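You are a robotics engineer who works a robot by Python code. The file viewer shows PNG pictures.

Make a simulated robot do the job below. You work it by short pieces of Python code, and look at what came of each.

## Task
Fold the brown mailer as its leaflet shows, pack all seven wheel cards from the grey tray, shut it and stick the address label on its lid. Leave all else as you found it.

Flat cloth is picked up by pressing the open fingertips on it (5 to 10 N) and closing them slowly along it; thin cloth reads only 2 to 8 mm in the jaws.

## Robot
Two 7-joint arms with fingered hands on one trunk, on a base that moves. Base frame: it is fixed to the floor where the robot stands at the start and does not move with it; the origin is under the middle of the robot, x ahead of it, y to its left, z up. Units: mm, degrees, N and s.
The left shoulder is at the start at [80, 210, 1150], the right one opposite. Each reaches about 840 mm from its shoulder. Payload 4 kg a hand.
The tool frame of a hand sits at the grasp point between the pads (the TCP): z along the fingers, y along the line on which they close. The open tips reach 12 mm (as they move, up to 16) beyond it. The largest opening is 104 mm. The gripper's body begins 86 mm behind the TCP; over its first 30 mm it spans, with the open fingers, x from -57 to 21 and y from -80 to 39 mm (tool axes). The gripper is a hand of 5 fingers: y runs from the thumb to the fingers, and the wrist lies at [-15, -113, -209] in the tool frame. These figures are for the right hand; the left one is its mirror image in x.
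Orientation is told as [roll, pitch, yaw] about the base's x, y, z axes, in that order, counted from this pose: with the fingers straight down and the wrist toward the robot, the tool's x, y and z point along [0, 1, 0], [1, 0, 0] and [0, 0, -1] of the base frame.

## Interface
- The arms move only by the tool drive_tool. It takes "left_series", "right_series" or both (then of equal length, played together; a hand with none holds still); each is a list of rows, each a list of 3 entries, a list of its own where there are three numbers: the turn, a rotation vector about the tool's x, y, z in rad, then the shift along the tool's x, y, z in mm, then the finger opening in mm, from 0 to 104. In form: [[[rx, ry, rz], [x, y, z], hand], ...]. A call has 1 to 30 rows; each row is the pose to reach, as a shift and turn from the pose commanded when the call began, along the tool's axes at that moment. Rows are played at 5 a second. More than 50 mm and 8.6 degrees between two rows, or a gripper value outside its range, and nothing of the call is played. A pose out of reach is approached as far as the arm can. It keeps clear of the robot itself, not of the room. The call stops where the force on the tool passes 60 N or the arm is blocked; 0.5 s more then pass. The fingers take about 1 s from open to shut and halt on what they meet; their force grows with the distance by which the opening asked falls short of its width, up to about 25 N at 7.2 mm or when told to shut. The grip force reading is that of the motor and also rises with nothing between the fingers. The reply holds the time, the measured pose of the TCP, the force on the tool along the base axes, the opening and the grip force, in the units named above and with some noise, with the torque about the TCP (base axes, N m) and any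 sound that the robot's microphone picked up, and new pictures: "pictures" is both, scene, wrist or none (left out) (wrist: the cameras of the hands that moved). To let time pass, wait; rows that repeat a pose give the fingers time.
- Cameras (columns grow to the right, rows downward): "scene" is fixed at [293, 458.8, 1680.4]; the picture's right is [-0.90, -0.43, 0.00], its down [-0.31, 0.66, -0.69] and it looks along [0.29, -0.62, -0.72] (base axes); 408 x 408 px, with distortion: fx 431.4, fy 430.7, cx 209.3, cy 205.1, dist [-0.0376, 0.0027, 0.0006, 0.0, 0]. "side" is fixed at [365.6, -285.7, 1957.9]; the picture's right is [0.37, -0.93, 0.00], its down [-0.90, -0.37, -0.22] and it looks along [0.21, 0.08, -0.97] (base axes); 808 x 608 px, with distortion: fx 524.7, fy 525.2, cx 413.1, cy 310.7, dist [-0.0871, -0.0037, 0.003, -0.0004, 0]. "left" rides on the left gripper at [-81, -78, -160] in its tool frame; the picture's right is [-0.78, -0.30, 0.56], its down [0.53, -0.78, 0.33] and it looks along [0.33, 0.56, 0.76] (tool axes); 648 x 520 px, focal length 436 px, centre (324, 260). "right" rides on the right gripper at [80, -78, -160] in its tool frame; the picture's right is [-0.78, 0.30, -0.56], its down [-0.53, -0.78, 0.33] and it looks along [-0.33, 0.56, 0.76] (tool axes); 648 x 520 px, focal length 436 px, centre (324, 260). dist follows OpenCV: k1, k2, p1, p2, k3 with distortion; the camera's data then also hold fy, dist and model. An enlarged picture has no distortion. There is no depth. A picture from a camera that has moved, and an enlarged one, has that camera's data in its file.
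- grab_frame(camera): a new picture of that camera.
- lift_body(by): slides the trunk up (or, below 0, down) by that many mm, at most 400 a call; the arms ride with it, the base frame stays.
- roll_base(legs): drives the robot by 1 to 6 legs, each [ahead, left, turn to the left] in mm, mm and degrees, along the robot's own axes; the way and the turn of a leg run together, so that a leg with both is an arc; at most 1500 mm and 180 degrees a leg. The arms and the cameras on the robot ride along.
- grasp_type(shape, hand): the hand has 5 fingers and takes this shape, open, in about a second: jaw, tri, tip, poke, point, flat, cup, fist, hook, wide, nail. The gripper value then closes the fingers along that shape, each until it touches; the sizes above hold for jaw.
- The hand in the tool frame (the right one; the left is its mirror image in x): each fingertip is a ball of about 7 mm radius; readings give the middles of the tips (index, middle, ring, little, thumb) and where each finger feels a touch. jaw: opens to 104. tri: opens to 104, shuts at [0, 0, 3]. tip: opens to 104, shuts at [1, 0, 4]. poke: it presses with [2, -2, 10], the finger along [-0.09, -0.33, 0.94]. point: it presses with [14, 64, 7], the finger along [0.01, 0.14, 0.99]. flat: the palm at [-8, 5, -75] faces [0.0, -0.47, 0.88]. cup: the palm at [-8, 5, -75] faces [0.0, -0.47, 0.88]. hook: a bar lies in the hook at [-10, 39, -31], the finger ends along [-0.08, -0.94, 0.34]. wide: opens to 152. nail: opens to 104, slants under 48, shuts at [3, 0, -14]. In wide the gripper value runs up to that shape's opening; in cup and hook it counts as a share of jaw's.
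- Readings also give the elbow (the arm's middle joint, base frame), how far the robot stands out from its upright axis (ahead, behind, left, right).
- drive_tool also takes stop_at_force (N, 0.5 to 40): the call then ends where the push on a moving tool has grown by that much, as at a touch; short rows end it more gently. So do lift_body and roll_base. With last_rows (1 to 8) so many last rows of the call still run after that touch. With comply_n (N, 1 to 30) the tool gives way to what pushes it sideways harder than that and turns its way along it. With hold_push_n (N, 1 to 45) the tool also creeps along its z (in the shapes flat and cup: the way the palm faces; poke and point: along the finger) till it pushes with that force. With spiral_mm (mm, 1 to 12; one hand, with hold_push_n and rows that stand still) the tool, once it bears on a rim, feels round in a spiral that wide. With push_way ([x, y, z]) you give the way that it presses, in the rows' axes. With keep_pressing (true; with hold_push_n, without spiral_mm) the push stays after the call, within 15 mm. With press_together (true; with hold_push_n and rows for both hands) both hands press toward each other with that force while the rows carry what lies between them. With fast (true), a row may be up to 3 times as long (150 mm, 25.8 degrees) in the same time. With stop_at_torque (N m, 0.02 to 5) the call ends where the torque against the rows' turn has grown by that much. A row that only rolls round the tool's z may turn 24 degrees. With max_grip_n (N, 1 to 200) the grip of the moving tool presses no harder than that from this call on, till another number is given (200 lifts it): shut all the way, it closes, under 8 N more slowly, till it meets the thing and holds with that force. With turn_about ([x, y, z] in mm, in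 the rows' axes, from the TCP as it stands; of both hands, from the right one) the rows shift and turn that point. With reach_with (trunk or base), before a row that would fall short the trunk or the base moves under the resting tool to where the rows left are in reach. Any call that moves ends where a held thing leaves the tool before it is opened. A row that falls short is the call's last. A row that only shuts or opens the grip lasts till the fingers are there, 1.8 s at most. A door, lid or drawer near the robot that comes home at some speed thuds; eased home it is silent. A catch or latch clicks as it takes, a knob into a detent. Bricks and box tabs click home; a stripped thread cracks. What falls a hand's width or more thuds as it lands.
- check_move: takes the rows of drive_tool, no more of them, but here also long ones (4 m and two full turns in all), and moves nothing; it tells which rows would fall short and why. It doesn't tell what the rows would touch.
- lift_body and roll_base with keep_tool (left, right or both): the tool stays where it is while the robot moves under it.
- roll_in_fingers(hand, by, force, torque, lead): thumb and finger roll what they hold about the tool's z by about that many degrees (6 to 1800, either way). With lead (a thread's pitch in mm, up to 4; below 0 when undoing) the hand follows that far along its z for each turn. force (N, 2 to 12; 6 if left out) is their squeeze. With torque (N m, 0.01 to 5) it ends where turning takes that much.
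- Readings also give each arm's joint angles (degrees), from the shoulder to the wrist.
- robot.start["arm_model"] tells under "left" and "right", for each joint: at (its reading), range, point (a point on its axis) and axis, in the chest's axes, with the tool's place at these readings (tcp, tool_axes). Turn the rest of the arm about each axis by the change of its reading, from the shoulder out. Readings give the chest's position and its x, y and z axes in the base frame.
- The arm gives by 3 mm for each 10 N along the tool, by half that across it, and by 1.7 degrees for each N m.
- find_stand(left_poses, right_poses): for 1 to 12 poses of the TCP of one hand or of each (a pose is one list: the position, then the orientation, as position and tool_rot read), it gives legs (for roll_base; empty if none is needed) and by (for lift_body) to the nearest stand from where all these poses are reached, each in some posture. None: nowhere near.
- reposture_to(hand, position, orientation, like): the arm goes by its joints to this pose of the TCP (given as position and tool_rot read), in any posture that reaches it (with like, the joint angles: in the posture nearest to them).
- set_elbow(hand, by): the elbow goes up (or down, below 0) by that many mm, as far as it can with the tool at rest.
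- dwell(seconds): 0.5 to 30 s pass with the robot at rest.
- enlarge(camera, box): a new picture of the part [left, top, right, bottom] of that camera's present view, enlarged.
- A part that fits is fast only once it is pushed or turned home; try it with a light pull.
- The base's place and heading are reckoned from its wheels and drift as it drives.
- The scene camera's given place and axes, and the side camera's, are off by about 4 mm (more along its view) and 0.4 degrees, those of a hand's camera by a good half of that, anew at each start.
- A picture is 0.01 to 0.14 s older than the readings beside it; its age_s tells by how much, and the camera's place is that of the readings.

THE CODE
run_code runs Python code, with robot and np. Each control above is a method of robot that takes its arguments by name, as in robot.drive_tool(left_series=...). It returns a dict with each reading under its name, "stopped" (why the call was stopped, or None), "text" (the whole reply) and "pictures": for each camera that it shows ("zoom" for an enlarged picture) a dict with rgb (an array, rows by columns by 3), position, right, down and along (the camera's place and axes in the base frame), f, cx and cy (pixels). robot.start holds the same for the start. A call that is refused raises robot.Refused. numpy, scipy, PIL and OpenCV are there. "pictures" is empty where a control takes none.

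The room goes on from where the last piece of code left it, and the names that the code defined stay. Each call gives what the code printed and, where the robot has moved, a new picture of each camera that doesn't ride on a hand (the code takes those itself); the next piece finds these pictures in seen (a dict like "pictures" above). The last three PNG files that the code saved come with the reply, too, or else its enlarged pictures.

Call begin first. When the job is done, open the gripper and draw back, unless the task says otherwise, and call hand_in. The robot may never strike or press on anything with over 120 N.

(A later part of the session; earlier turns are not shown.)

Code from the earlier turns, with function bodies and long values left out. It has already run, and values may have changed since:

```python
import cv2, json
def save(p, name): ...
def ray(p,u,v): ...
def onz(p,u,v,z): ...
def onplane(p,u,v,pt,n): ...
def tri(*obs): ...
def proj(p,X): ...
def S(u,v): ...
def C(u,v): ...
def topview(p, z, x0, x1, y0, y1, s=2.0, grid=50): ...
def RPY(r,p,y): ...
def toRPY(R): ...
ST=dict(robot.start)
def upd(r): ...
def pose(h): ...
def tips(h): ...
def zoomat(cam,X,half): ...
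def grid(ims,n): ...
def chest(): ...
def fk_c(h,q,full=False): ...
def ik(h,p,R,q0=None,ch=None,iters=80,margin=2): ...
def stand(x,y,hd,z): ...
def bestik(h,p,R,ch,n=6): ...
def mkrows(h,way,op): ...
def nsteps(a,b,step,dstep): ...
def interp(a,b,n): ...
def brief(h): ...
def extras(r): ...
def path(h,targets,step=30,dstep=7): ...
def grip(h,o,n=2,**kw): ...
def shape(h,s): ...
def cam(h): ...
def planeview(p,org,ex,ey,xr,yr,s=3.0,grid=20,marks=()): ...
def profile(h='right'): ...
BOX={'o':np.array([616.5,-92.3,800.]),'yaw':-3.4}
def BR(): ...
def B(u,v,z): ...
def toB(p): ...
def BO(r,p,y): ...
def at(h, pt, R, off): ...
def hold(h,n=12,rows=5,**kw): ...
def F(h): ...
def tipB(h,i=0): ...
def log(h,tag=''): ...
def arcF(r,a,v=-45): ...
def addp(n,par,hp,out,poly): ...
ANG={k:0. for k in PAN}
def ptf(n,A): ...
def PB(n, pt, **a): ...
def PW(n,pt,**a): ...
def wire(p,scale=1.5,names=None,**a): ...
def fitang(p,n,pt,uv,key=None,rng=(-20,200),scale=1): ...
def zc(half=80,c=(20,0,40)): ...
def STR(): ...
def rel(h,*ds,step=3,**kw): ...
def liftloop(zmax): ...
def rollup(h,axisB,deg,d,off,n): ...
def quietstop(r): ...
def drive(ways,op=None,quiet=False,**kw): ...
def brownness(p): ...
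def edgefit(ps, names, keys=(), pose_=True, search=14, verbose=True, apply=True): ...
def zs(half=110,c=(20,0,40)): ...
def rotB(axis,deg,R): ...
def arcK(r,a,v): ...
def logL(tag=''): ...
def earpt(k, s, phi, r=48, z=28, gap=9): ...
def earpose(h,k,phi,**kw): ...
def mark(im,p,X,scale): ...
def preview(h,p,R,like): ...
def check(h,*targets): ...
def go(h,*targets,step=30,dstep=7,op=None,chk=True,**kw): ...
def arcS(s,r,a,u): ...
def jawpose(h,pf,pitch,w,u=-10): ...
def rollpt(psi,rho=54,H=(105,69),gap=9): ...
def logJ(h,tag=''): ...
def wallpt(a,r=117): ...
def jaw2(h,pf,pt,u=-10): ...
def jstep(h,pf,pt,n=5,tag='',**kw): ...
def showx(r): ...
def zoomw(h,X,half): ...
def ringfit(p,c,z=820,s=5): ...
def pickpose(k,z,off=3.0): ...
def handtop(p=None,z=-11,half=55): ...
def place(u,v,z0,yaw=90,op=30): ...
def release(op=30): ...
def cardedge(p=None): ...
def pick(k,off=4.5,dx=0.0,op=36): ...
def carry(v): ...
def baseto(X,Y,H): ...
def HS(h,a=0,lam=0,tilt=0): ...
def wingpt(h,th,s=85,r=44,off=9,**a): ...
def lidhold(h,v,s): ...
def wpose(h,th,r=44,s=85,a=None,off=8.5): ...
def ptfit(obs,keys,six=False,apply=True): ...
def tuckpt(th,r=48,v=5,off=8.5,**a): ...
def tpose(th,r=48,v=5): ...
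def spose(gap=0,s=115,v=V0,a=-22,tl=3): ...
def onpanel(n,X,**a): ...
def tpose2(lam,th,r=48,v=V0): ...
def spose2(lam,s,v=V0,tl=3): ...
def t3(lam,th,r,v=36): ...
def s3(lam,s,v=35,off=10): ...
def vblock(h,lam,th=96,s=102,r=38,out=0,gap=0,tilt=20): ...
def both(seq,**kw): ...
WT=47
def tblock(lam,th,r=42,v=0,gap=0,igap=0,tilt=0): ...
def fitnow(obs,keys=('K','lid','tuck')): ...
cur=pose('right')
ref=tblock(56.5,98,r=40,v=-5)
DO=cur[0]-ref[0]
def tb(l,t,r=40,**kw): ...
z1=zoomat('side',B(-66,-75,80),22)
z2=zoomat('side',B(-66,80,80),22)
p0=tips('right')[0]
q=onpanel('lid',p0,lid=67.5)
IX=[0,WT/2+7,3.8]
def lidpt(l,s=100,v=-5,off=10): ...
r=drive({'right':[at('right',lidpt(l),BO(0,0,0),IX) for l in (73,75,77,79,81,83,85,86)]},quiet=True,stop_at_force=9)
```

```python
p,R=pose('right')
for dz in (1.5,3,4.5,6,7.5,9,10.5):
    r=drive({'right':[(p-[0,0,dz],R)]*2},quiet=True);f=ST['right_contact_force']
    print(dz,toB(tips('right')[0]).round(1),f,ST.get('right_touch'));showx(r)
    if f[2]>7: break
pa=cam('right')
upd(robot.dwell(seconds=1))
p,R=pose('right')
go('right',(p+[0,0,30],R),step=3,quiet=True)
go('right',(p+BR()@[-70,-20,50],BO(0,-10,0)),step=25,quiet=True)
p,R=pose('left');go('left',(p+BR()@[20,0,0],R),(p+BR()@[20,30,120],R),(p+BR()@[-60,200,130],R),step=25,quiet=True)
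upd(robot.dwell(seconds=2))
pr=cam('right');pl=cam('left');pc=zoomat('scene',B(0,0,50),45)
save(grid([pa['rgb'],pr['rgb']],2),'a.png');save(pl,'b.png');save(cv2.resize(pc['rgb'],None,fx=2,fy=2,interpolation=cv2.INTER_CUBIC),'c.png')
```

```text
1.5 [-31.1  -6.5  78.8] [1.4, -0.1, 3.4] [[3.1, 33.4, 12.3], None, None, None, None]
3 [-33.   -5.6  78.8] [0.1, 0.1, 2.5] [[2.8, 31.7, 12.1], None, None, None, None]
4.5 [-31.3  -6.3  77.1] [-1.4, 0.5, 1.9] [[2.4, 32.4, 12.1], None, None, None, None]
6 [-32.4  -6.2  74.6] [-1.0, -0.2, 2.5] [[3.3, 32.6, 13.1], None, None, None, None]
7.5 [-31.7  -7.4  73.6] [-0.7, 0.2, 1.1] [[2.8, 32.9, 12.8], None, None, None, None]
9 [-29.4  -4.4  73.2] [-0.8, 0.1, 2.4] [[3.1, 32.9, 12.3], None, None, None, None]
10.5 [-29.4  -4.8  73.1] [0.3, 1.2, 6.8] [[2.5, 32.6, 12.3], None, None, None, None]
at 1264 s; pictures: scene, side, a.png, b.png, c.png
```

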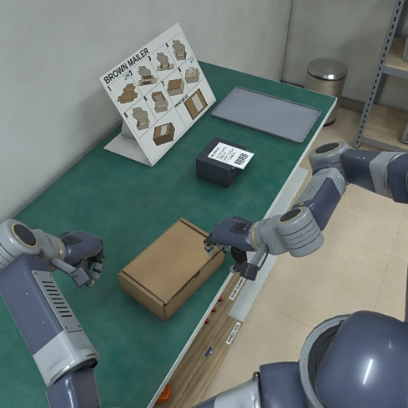

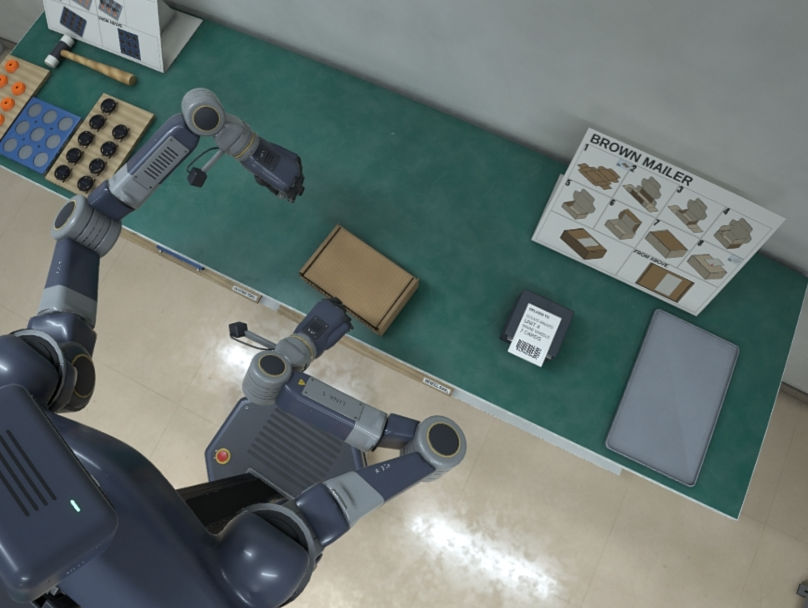

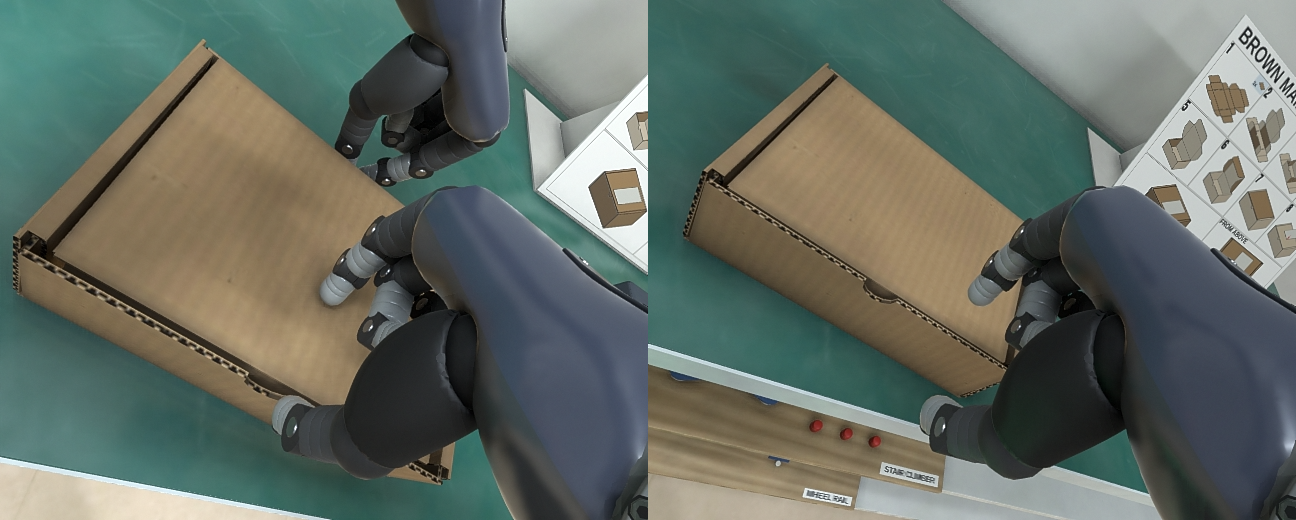

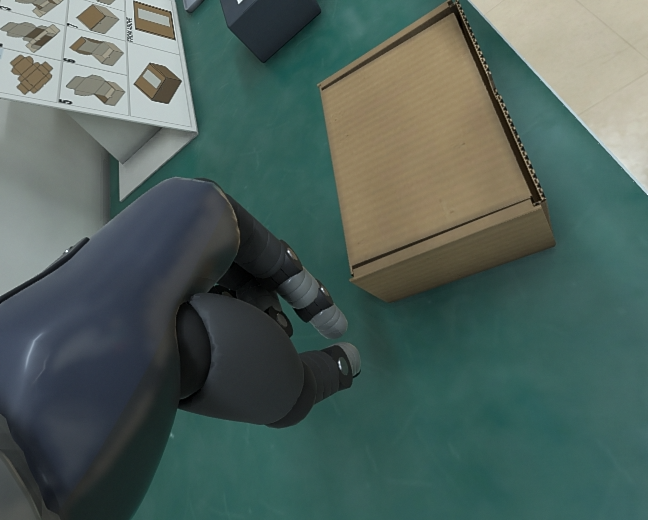

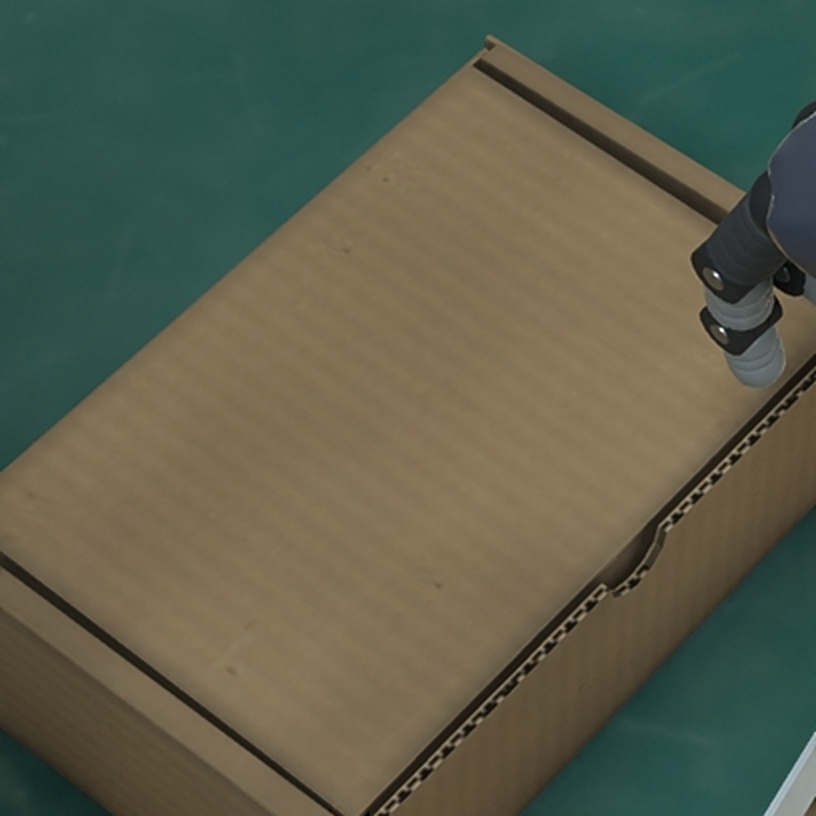

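```python
ANG.update(lid=92,tuck=88,K=90,F=87,wL=90,wR=90)
pz=zs(75,(0,0,70))
edgefit([pr,pl,pz],['F','oL','oR','K'],keys=('F','K'),search=14)
p,R=pose('right');go('right',(B(-90,-170,200),BO(0,-10,10)),step=30,quiet=True)
p,R=pose('left');go('left',(p+[-40,120,100],R),step=30,quiet=True)
baseto(60,-170,-4)
shape('right','jaw')
LV=[]
for P_,R_ in (((520,-470,985),RPY(0,-25,0)),((520,-520,930),RPY(0,-60,0)),((560,-330,960),RPY(0,-40,-35))):
    print(check('right',(P_,R_))[:100])
```

```text
fit 156 pts rms 2.13 [625.3 -55.9 803. ] -13.68 {'F': np.float64(73.3), 'K': np.float64(92.2)}
None [60.5, -168.1, -3.5]
every row is in reach
every row is in reach
every row is in reach
at 1271 s; pictures: scene, side, 1377_zoom.png
```

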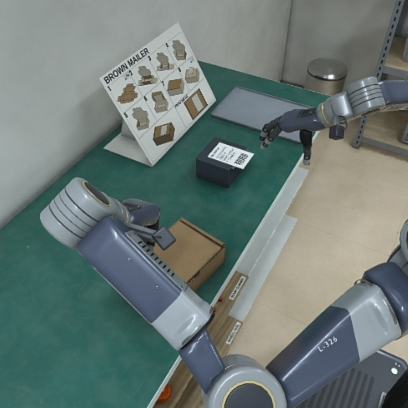

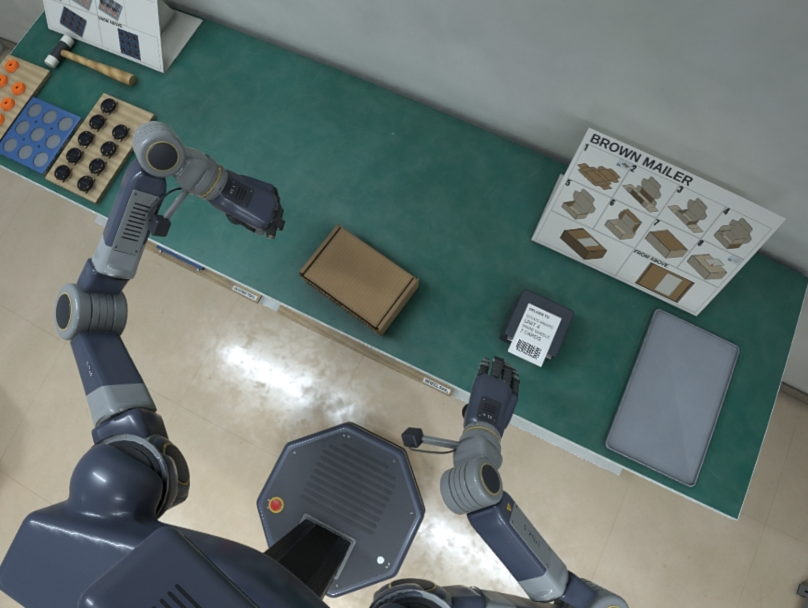

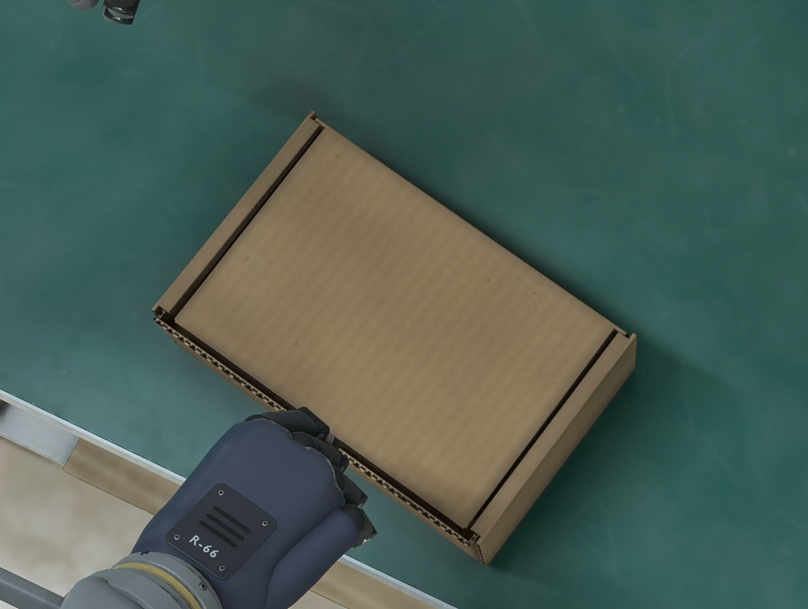

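```python
ANG.update(F=87,K=90)
LV=[]
for P_,R_ in (((540,-480,975),RPY(0,-20,0)),((520,-500,925),RPY(0,-60,0)),((560,-350,955),RPY(0,-40,-35))):
    go('right',(P_,R_),step=30,dstep=8,op=30,quiet=True);upd(robot.dwell(seconds=.5));LV.append(cam('right'));print(ST['right_joint angles'])
for i,v in enumerate(LV): save(cv2.resize(v['rgb'],None,fx=1.5,fy=1.5,interpolation=cv2.INTER_CUBIC),'abc'[i]+'.png')
```

```text
[86.1, 63.2, -92.7, 119.6, 34.2, -51.6, 36.8]
[103.7, 59.6, -136.0, 103.9, -102.3, -42.0, 150.2]
[28.3, 17.9, -74.1, 106.8, -57.5, -88.7, 67.9]
at 1281 s; pictures: scene, side, a.png, b.png, c.png
```

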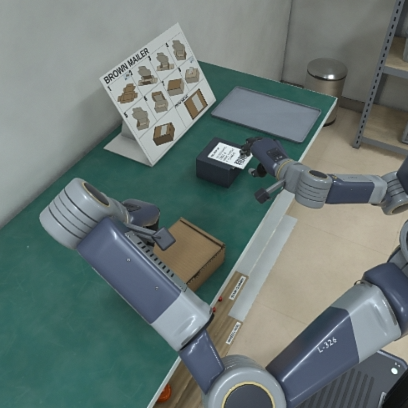

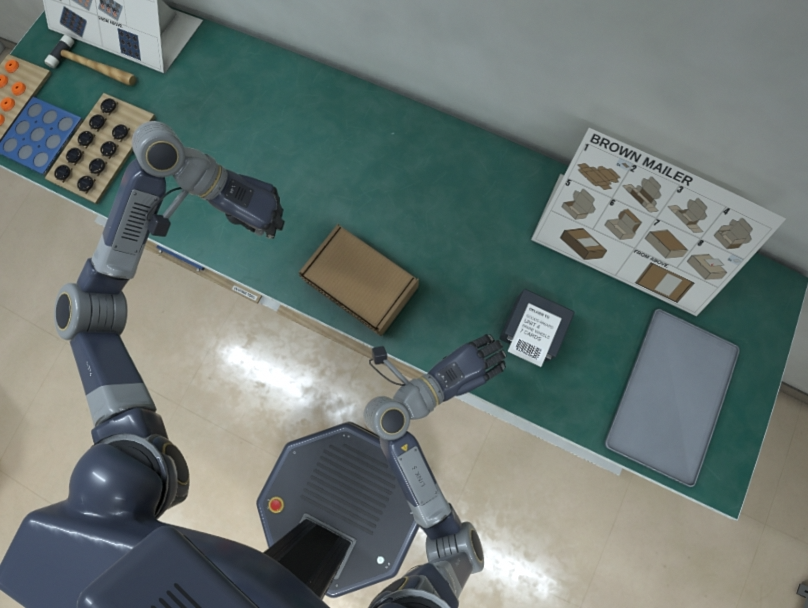

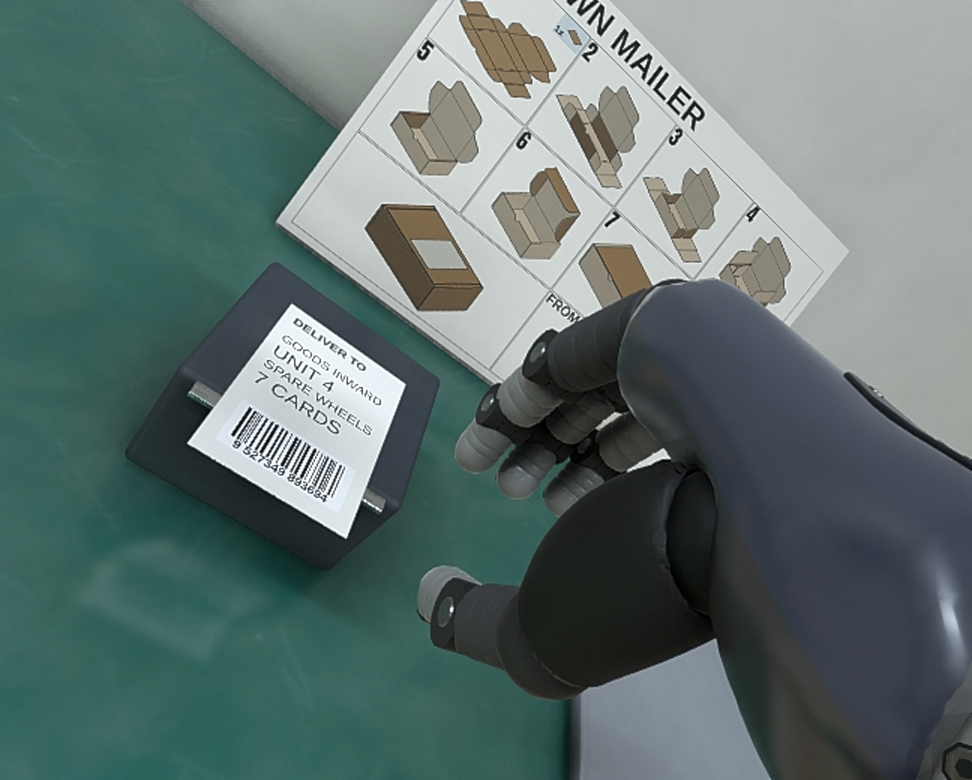

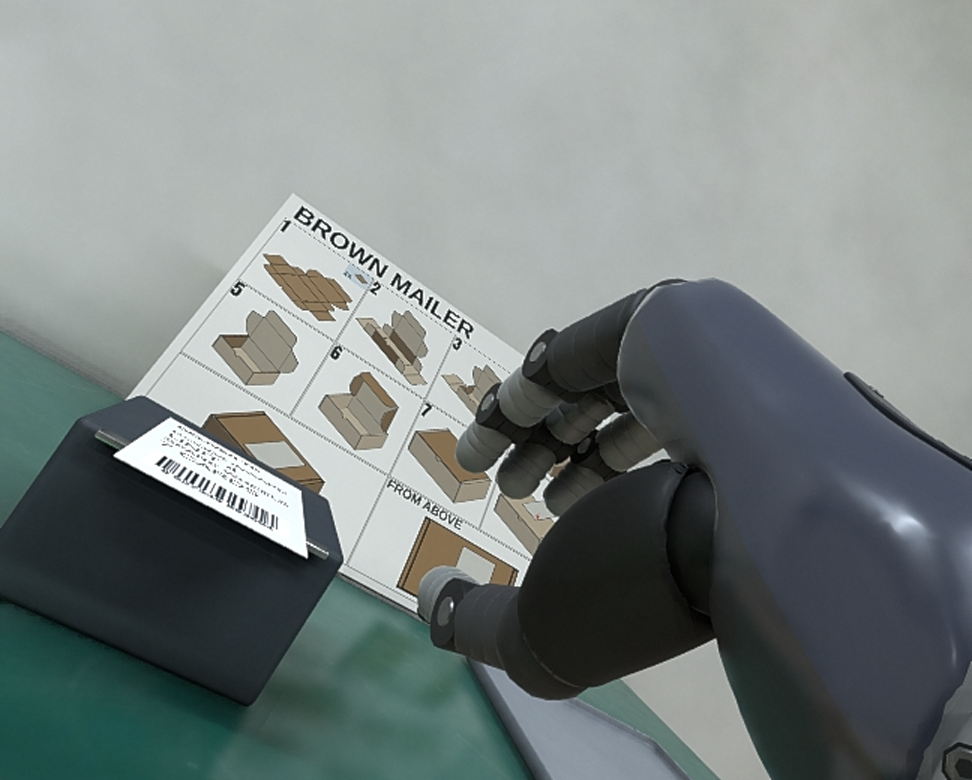

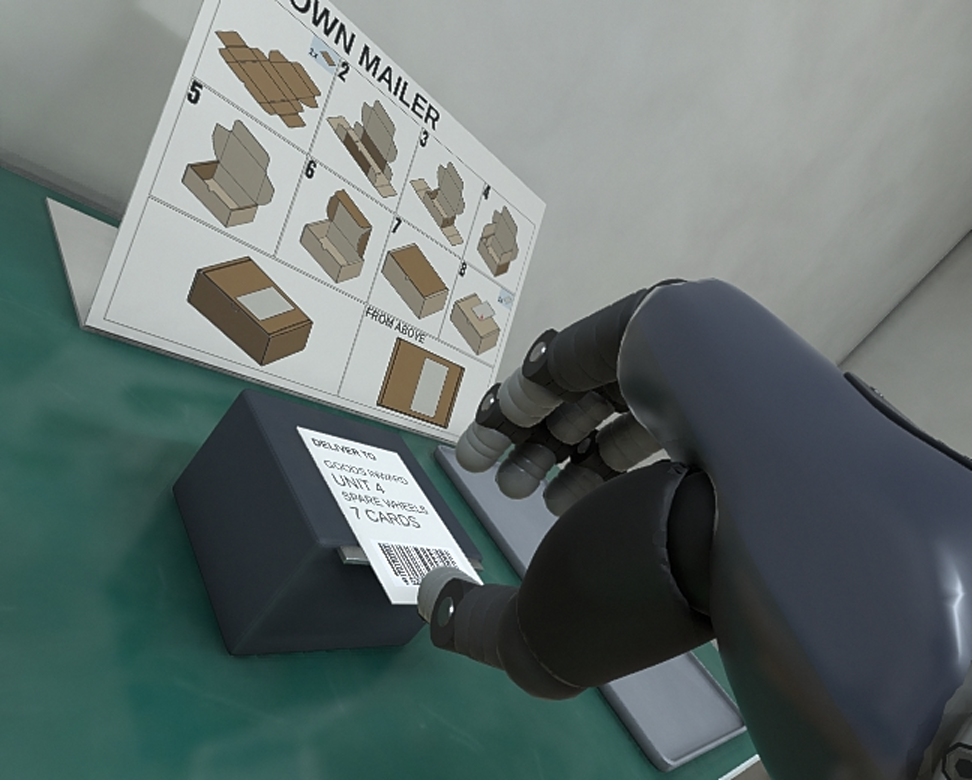

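```python
def T(*o): return tri(*[(LV[i],(u+.5)/1.5-.5,(v+.5)/1.5-.5) for i,u,v in o])
NL=T((0,187,443),(1,113,456),(2,392,603));NR=T((0,348,538),(1,307,558));FL=T((0,292,304),(1,167,418),(2,297,427));FR=T((0,406,384),(1,302,490),(2,398,453))
for n,x in zip(('NL','NR','FL','FR'),(NL,NR,FL,FR)): print(n,x[0].round(1),x[1])
print('w',np.linalg.norm(NL[0]-NR[0]),np.linalg.norm(FL[0]-FR[0]),'l',np.linalg.norm(NL[0]-FL[0]),np.linalg.norm(NR[0]-FR[0]))
print('bar L',T((0,188,393),(1,95,434),(2,344,561)),'bar R',T((0,380,512),(1,327,557)))
print('base corners',T((0,125,455),(2,231,654)),T((0,326,570),(1,247,706)))
z=zoomw('right',(870,-700,850),60);zs_=zoomat('side',(870,-690,850),32)
save(z,'a.png');save(zs_,'b.png')
```

```text
NL [ 592.5 -406.6  872.6] [0.6, 0.5, 0.2]
NR [ 589.9 -483.4  872.4] [0.8, 0.8]
FL [ 706.  -412.2  873. ] [1.2, 1.5, 0.4]
FR [ 702.  -488.6  873.9] [0.4, 0.3, 0.3]
w 76.85644580552518 76.45540139305348 l 113.63186441846763 112.26861835756449
bar L (array([ 617.5, -395.9,  870.3]), [0.7, 0.6, 0.4]) bar R (array([ 613.5, -496. ,  870.2]), [0.4, 0.4])
base corners (array([ 627.2, -388.2,  799.4]), [0.3, 0.3]) (array([ 623.1, -504.8,  797.6]), [0.8, 0.8])
at 1281 s; pictures: a.png, b.png
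```

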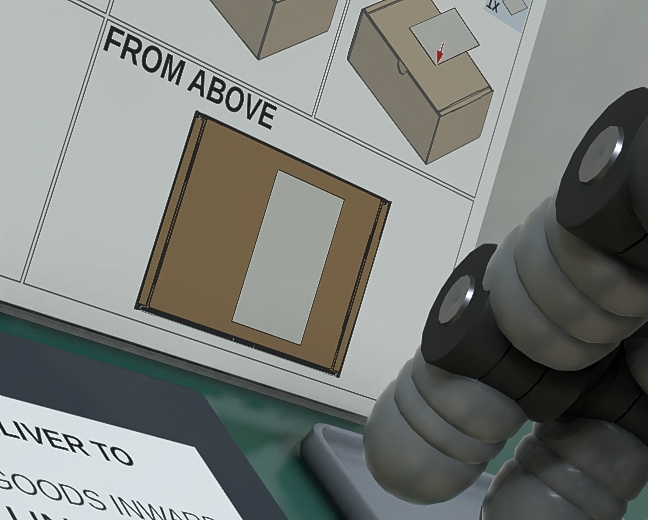

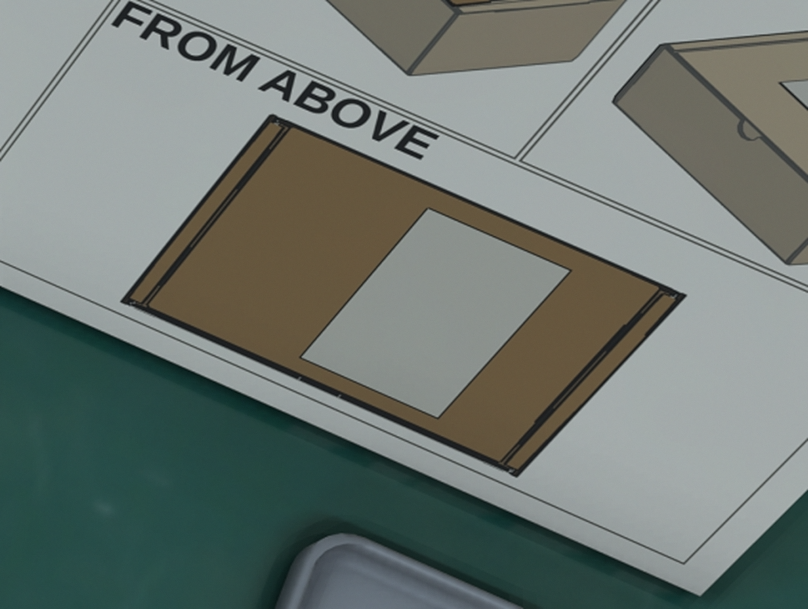

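```python
for src,lab in (([(271,114),(687,295),(517,476),(121,301)],[(428,208),(571,270),(438,418),(300,357)]),([(197,111),(391,202),(339,377),(135,307)],[(278,170),(344,200),(301,345),(232,321)])):
    H=cv2.getPerspectiveTransform(np.float32(src),np.float32([(72,111),(72,-111),(-72,-111),(-72,111)]))
    q=cv2.perspectiveTransform(np.float32([lab]),H)[0];print(q.round(1),q.mean(0).round(1))
pz=zs(60,(0,0,70));save(wire(pz,1.2,['lid','sL','sR','F','K']),'a.png')
print(BOX)
```

```text
[[ 58.   18.1]
 [ 58.2 -58.4]
 [-58.4 -58.8]
 [-58.4  18.1]] [ -0.2 -20.2]
[[ 57.6  18.3]
 [ 57.7 -58.7]
 [-58.4 -59.4]
 [-58.7  17.9]] [ -0.4 -20.4]
{'o': array([625.3, -55.9, 803. ]), 'yaw': np.float64(-13.676488797368677)}
at 1281 s; pictures: a.png
```

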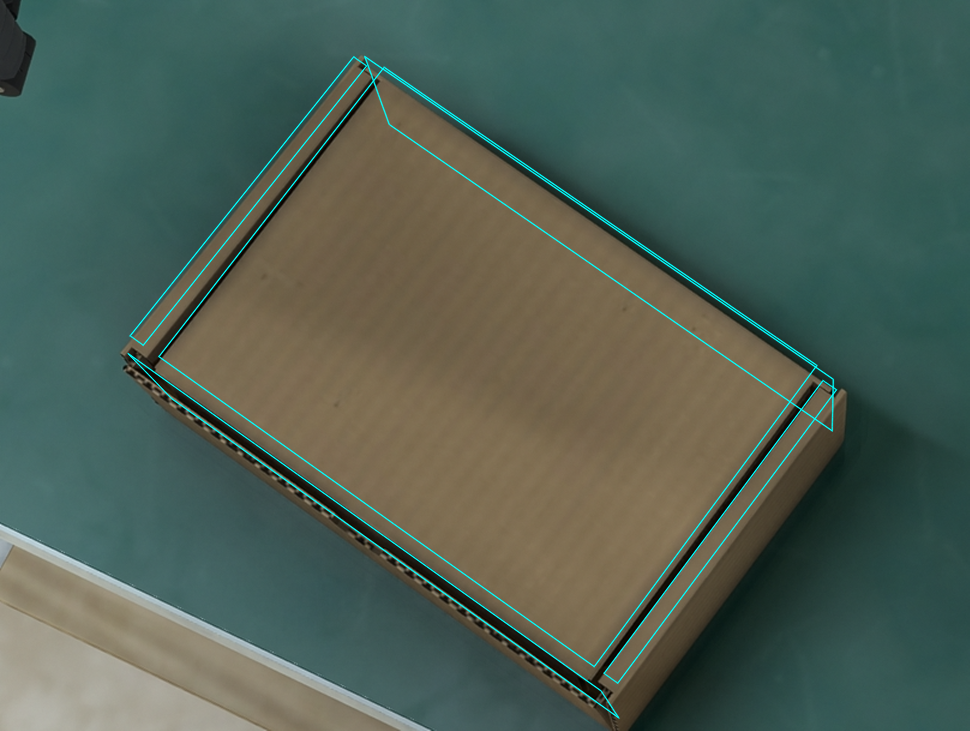

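```python
go('right',((520,-400,960),RPY(0,-40,-10)),step=30,quiet=True)
r=upd(robot.roll_base(legs=[[-50,-30,0]]));print(ST['robot x, y, heading'])
p,R=pose('left');go('left',(p+[-40,60,0],R),step=30,quiet=True)
r=upd(robot.lift_body(by=-170,keep_tool='both'));print(r['stopped'],ST['chest position'],ST['right_joint angles'],ST['left_joint angles'])
print(brief('left'));print(brief('right'))
shape('right','tri')
RLB=RPY(0,-79,-2.7)
LC=(NL[0]+NR[0])/2;LD=np.array([np.cos(np.radians(-2.7)),np.sin(np.radians(-2.7)),0])
def lpose(back=0,up=0): return at('right',LC+LD*(10.5-back)+[0,0,.3+up],RLB,[0,0,3.6])
w=[lpose(70,50),lpose(40,5),lpose(0),lpose(100,30)]
print(check('right',*w))
for q in w: print(ik('right',*q)[0].round(),ik('right',*q)[2][[3,5]].round())
```

```text
[7.1, -191.1, -3.4]
None [12.3, -192.6, 1090.8] [30.3, 8.9, -36.9, 138.9, -12.1, -70.9, 12.5] [60.4, 97.7, -54.2, 60.8, 118.5, -112.8, -61.8]
left: p[ 491.7  127.9 1083.2] rpy[ -0.1   0.1 -84.4] F[-0.1  0.4  0.2] T[-0.04, 0.03, -0.04] w3.3 g0.0 
right: p[ 467.1 -425.   961.9] rpy[  0.2 -39.7 -10.3] F[ 0.4 -0.1 -1.3] T[0.03, 0.01, 0.0] w29.2 g0.1 
every row is in reach
[-29. -11.  30. 106.   4.  20.   2.] [[   5. -431.  800.]
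 [ 301. -446.  852.]]
[-15.  -5.  19.  93.  -7.  28.  10.] [[  33. -410.  794.]
 [ 331. -448.  807.]]
[  9.   3.  -4.  85. -10.  28.  12.] [[  73. -407.  790.]
 [ 371. -450.  802.]]
[-25. -18.  24. 107.  11.  26.  -4.] [[ -29. -441.  812.]
 [ 271. -445.  832.]]
at 1289 s; pictures: scene, side
```

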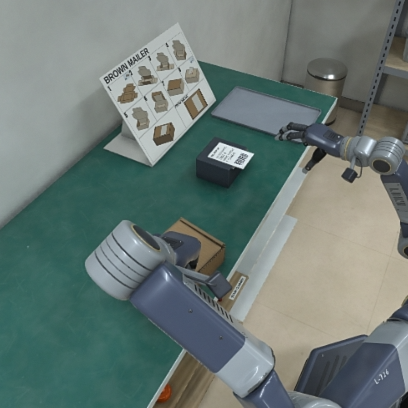

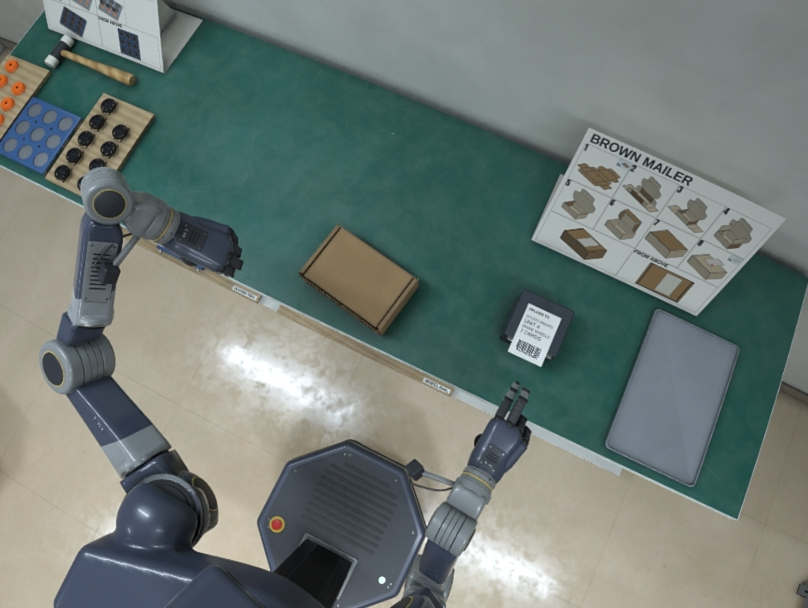

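```python
grip('right',24,n=3,quiet=True)
go('right',lpose(70,60),step=20,dstep=6,quiet=True);upd(robot.dwell(seconds=.5));a1=cam('right');z1=zoomw('right',LC,110)
go('right',lpose(35,0),step=12,quiet=True);upd(robot.dwell(seconds=.5));a2=cam('right');z2=zoomw('right',LC,150)
print(brief('right'),ST['right_joint angles'])
def mk(p,pts,s=1.5):
    im=cv2.resize(np.ascontiguousarray(p['rgb']),None,fx=s,fy=s,interpolation=cv2.INTER_CUBIC)
    for u,v in proj(p,np.array(pts)): cv2.circle(im,(int((u+.5)*s),int((v+.5)*s)),4,(255,0,0),1,cv2.LINE_AA)
    return im
LP=[NL[0],NR[0],FL[0],FR[0]]
save(mk(a1,LP),'a.png');save(mk(a2,LP),'b.png');save(mk(zoomat('scene',LC+[-10,0,0],30),LP,2),'c.png')
```

```text
right: p[ 563.6 -443.9  874.2] rpy[ -0.  -78.9  -2.7] F[ 1.1  0.  -0.4] T[-0.01, 0.03, 0.05] w23.5 g0.1  [-74.4, -13.4, 66.7, 92.4, 25.2, 29.8, -14.3]
at 1297 s; pictures: scene, side, a.png, b.png, c.png
```

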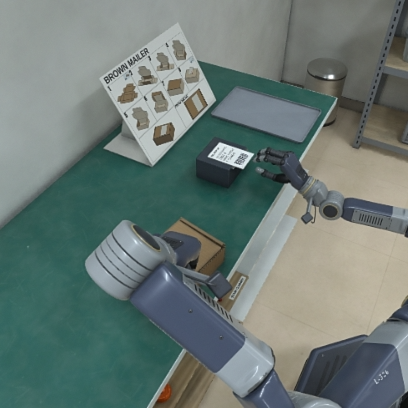

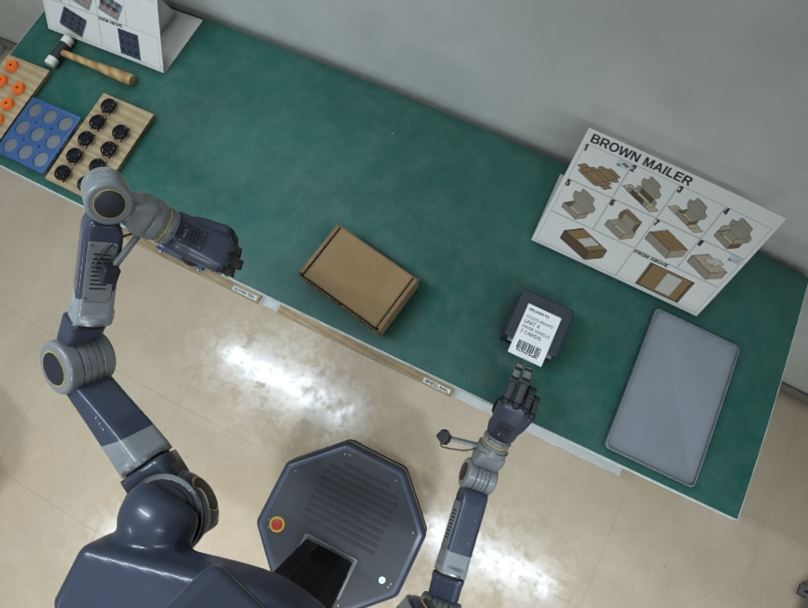

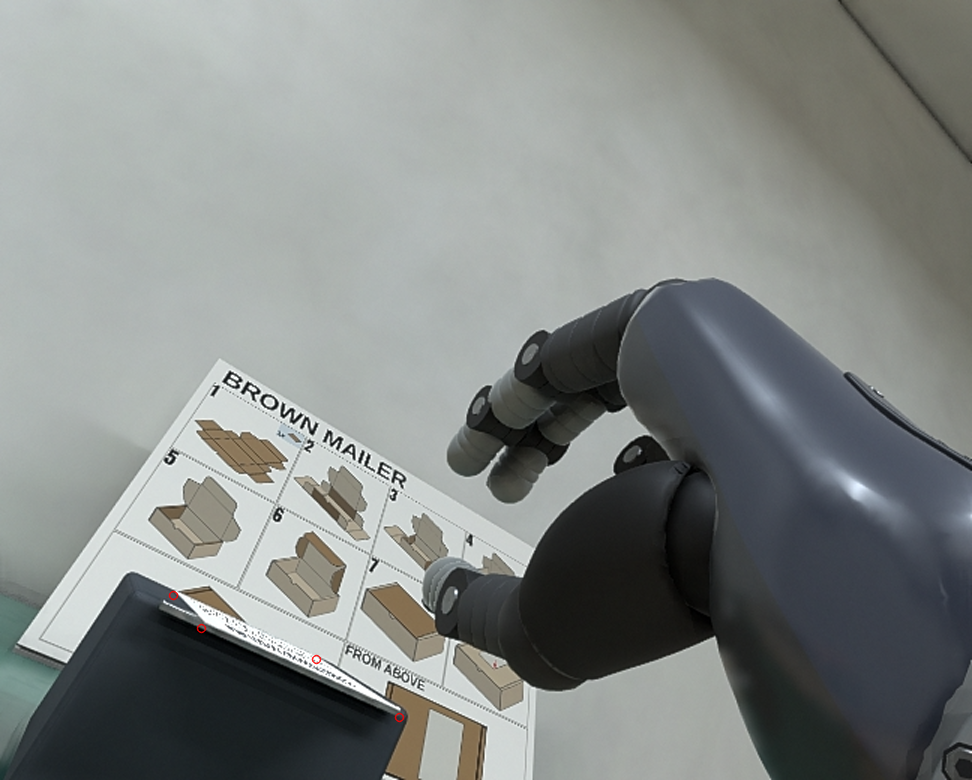

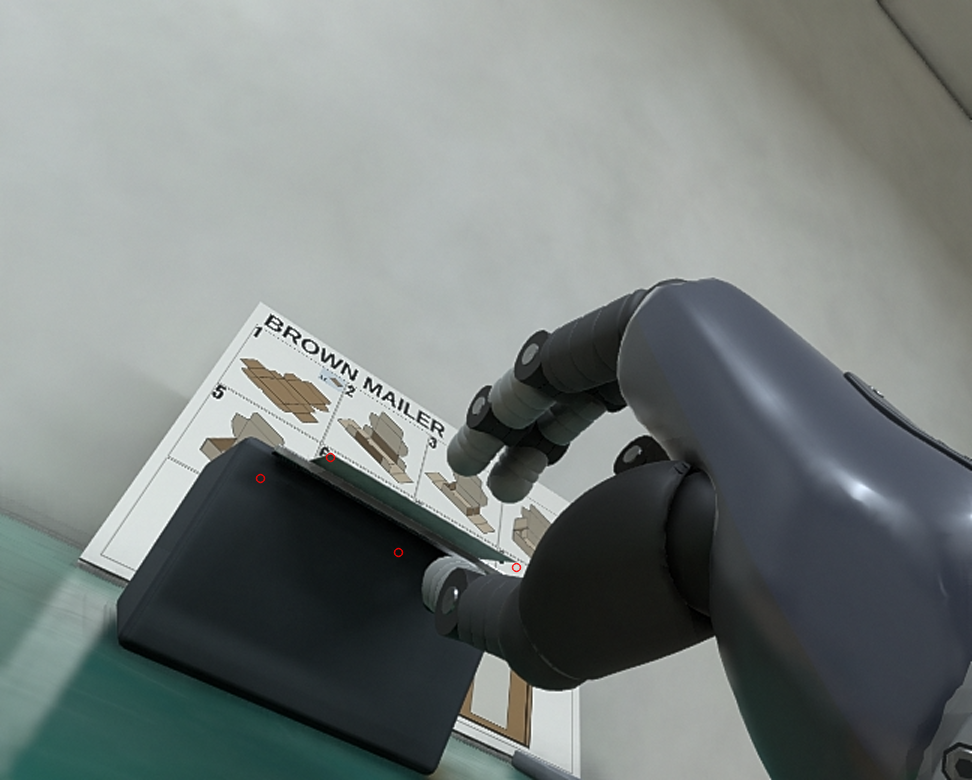

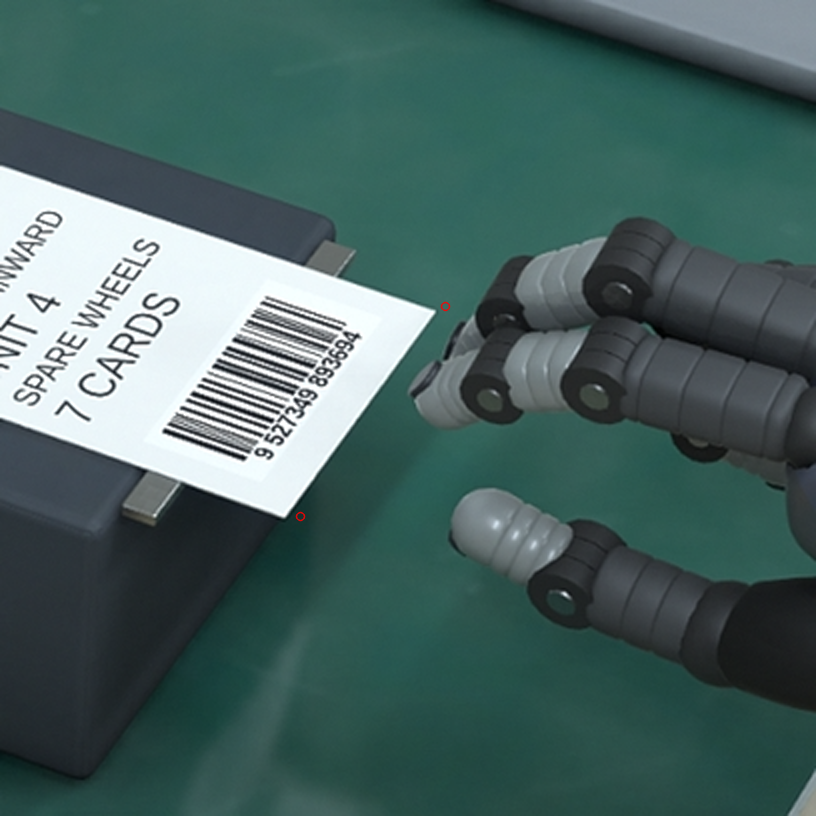

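```python
go('right',lpose(0,0.7),step=5,quiet=True,stop_at_force=2)
print(brief('right'))
s1=zoomat('scene',LC+[10,0,0],30)
drive({'right':[lpose(0,0.7)]*6},{'right':[18,13,8,4,0,0]},quiet=True,max_grip_n=8)
print(brief('right'))
s2=zoomat('scene',LC+[10,0,0],30)
save(grid([cv2.resize(s['rgb'],None,fx=1.5,fy=1.5,interpolation=cv2.INTER_CUBIC) for s in (s1,s2)],2),'a.png');save(zoomw('right',LC+[10,0,0],130),'b.png')
```

```text
right: p[ 597.  -444.5  874.2] rpy[  1.2 -79.3  -3.7] F[ 0.1 -0.8 -0.9] T[0.0, 0.0, -0.02] w23.5 g0.0 
right: p[ 599.3 -446.   875. ] rpy[ -0.5 -78.9  -2.3] F[0.9 0.  3.3] T[0.06, -0.04, 0.01] w0.0 g8.1 {'right_touch': [[9.2, 2.7, 5.9], [-9.6, 2.4, 4.7], None, None, [0.6, 1.5, 1.0]]}
at 1302 s; pictures: scene, side, a.png, b.png
```

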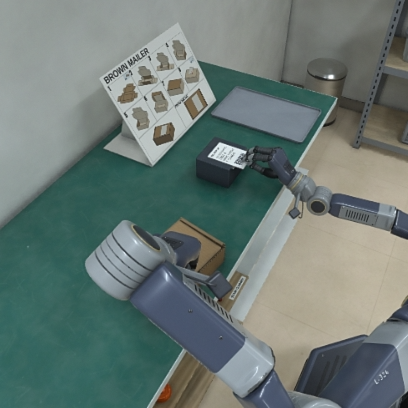

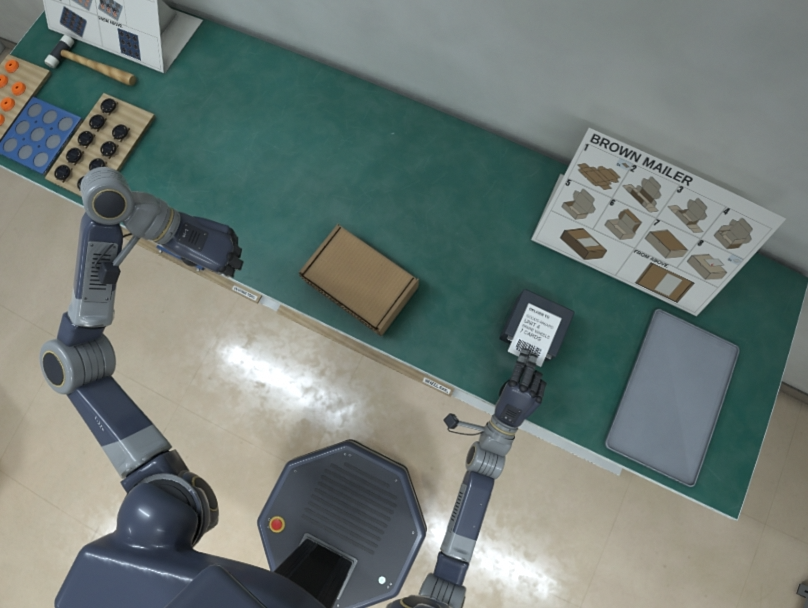

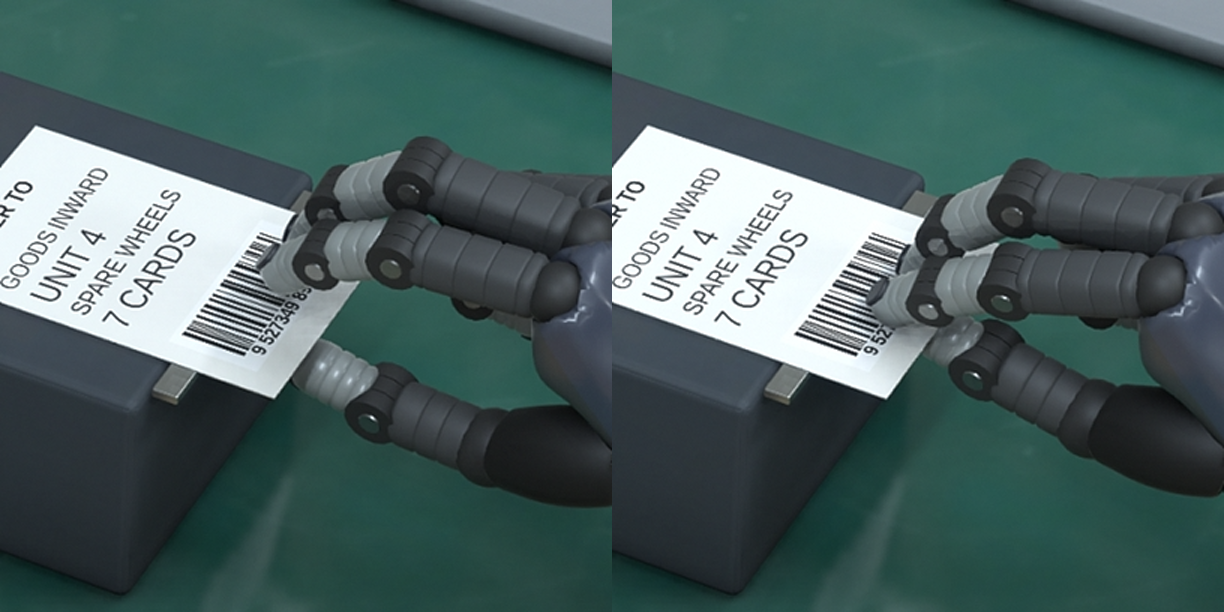

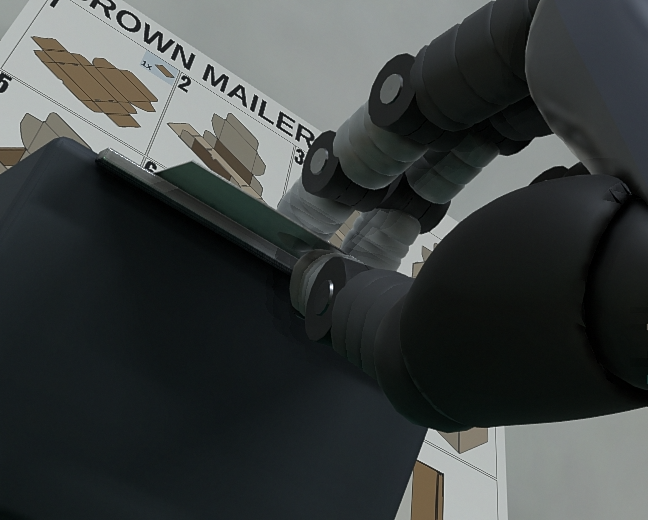

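```python
p,R=pose('right')
for b,u in ((0,1.2),(1,1.5),(2,1.8),(3.5,2.2),(5,2.6),(8,3.5),(12,5)):
    r=drive({'right':[(p-LD*b+[0,0,u],R)]*2},quiet=True);print(b,brief('right'));showx(r)
    if r['stopped'] or np.linalg.norm(ST['right_contact_force'])>8: break
s2=zoomat('scene',LC+[30,0,0],38);s1=zoomat('side',LC+[40,0,0],50)
save(cv2.resize(s2['rgb'],None,fx=2,fy=2,interpolation=cv2.INTER_CUBIC),'a.png');save(s1,'b.png')
```

```text
0 right: p[ 599.3 -446.   875.5] rpy[ -0.4 -78.8  -2.2] F[1.8 1.1 1.5] T[0.04, -0.02, 0.01] w0.0 g7.8 {'right_touch': [[9.3, 2.5, 5.4], [-8.9, 1.3, 5.1], None, None, [-0.6, -1.3, 0.8]]}
1 right: p[ 599.1 -445.3  875. ] rpy[ -2.8 -79.   -0.6] F[ 3.3 -0.5  1.7] T[-0.01, -0.01, 0.01] w0.0 g8.1 {'right_touch': [[8.7, 1.1, 5.0], [-9.4, 0.6, 4.7], None, None, [-0.4, 0.7, 1.0]]}
2 right: p[ 596.  -446.4  878.8] rpy[  0.5 -79.2  -3. ] F[-0.1  0.6 -0.1] T[-0.03, -0.04, 0.01] w0.0 g8.0 {'right_touch': [[9.3, 0.1, 5.2], [-9.5, 0.8, 3.4], None, None, [0.8, 0.2, 1.5]]}
3.5 right: p[ 595.6 -444.2  877.5] rpy[ -1.1 -78.8  -1.8] F[0. 0. 0.] T[0.07, -0.01, -0.01] w0.0 g8.0 {'right_touch': [[9.2, 1.1, 5.0], [-8.3, 1.5, 3.8], None, None, [-0.2, 0.4, 1.3]]}
5 right: p[ 595.4 -447.7  875.4] rpy[ -0.8 -78.7  -2. ] F[0.7 0.5 0.1] T[0.02, -0.01, 0.0] w0.0 g8.2 {'right_touch': [[8.6, 0.9, 4.3], [-9.6, 1.0, 3.9], None, None, [-0.7, -1.0, 0.9]]}
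8 right: p[ 589.6 -443.5  879.1] rpy[  0.4 -79.2  -3. ] F[-0.5  0.5  0.7] T[0.04, -0.01, 0.01] w0.8 g8.1 {'right_touch': [[7.6, -0.2, 4.2], [-8.6, -0.2, 3.4], None, None, [0.1, -1.3, 1.6]]}
12 right: p[ 589.3 -446.6  880.9] rpy[ -1.2 -78.7  -1.7] F[ 0.7  0.  -0.2] T[-0.03, -0.02, -0.02] w0.8 g8.0 {'right_touch': [[8.6, 0.4, 4.1], [-8.6, 0.0, 4.1], None, None, [0.6, 0.0, 1.7]]}
at 1306 s; pictures: scene, side, a.png, b.png
```

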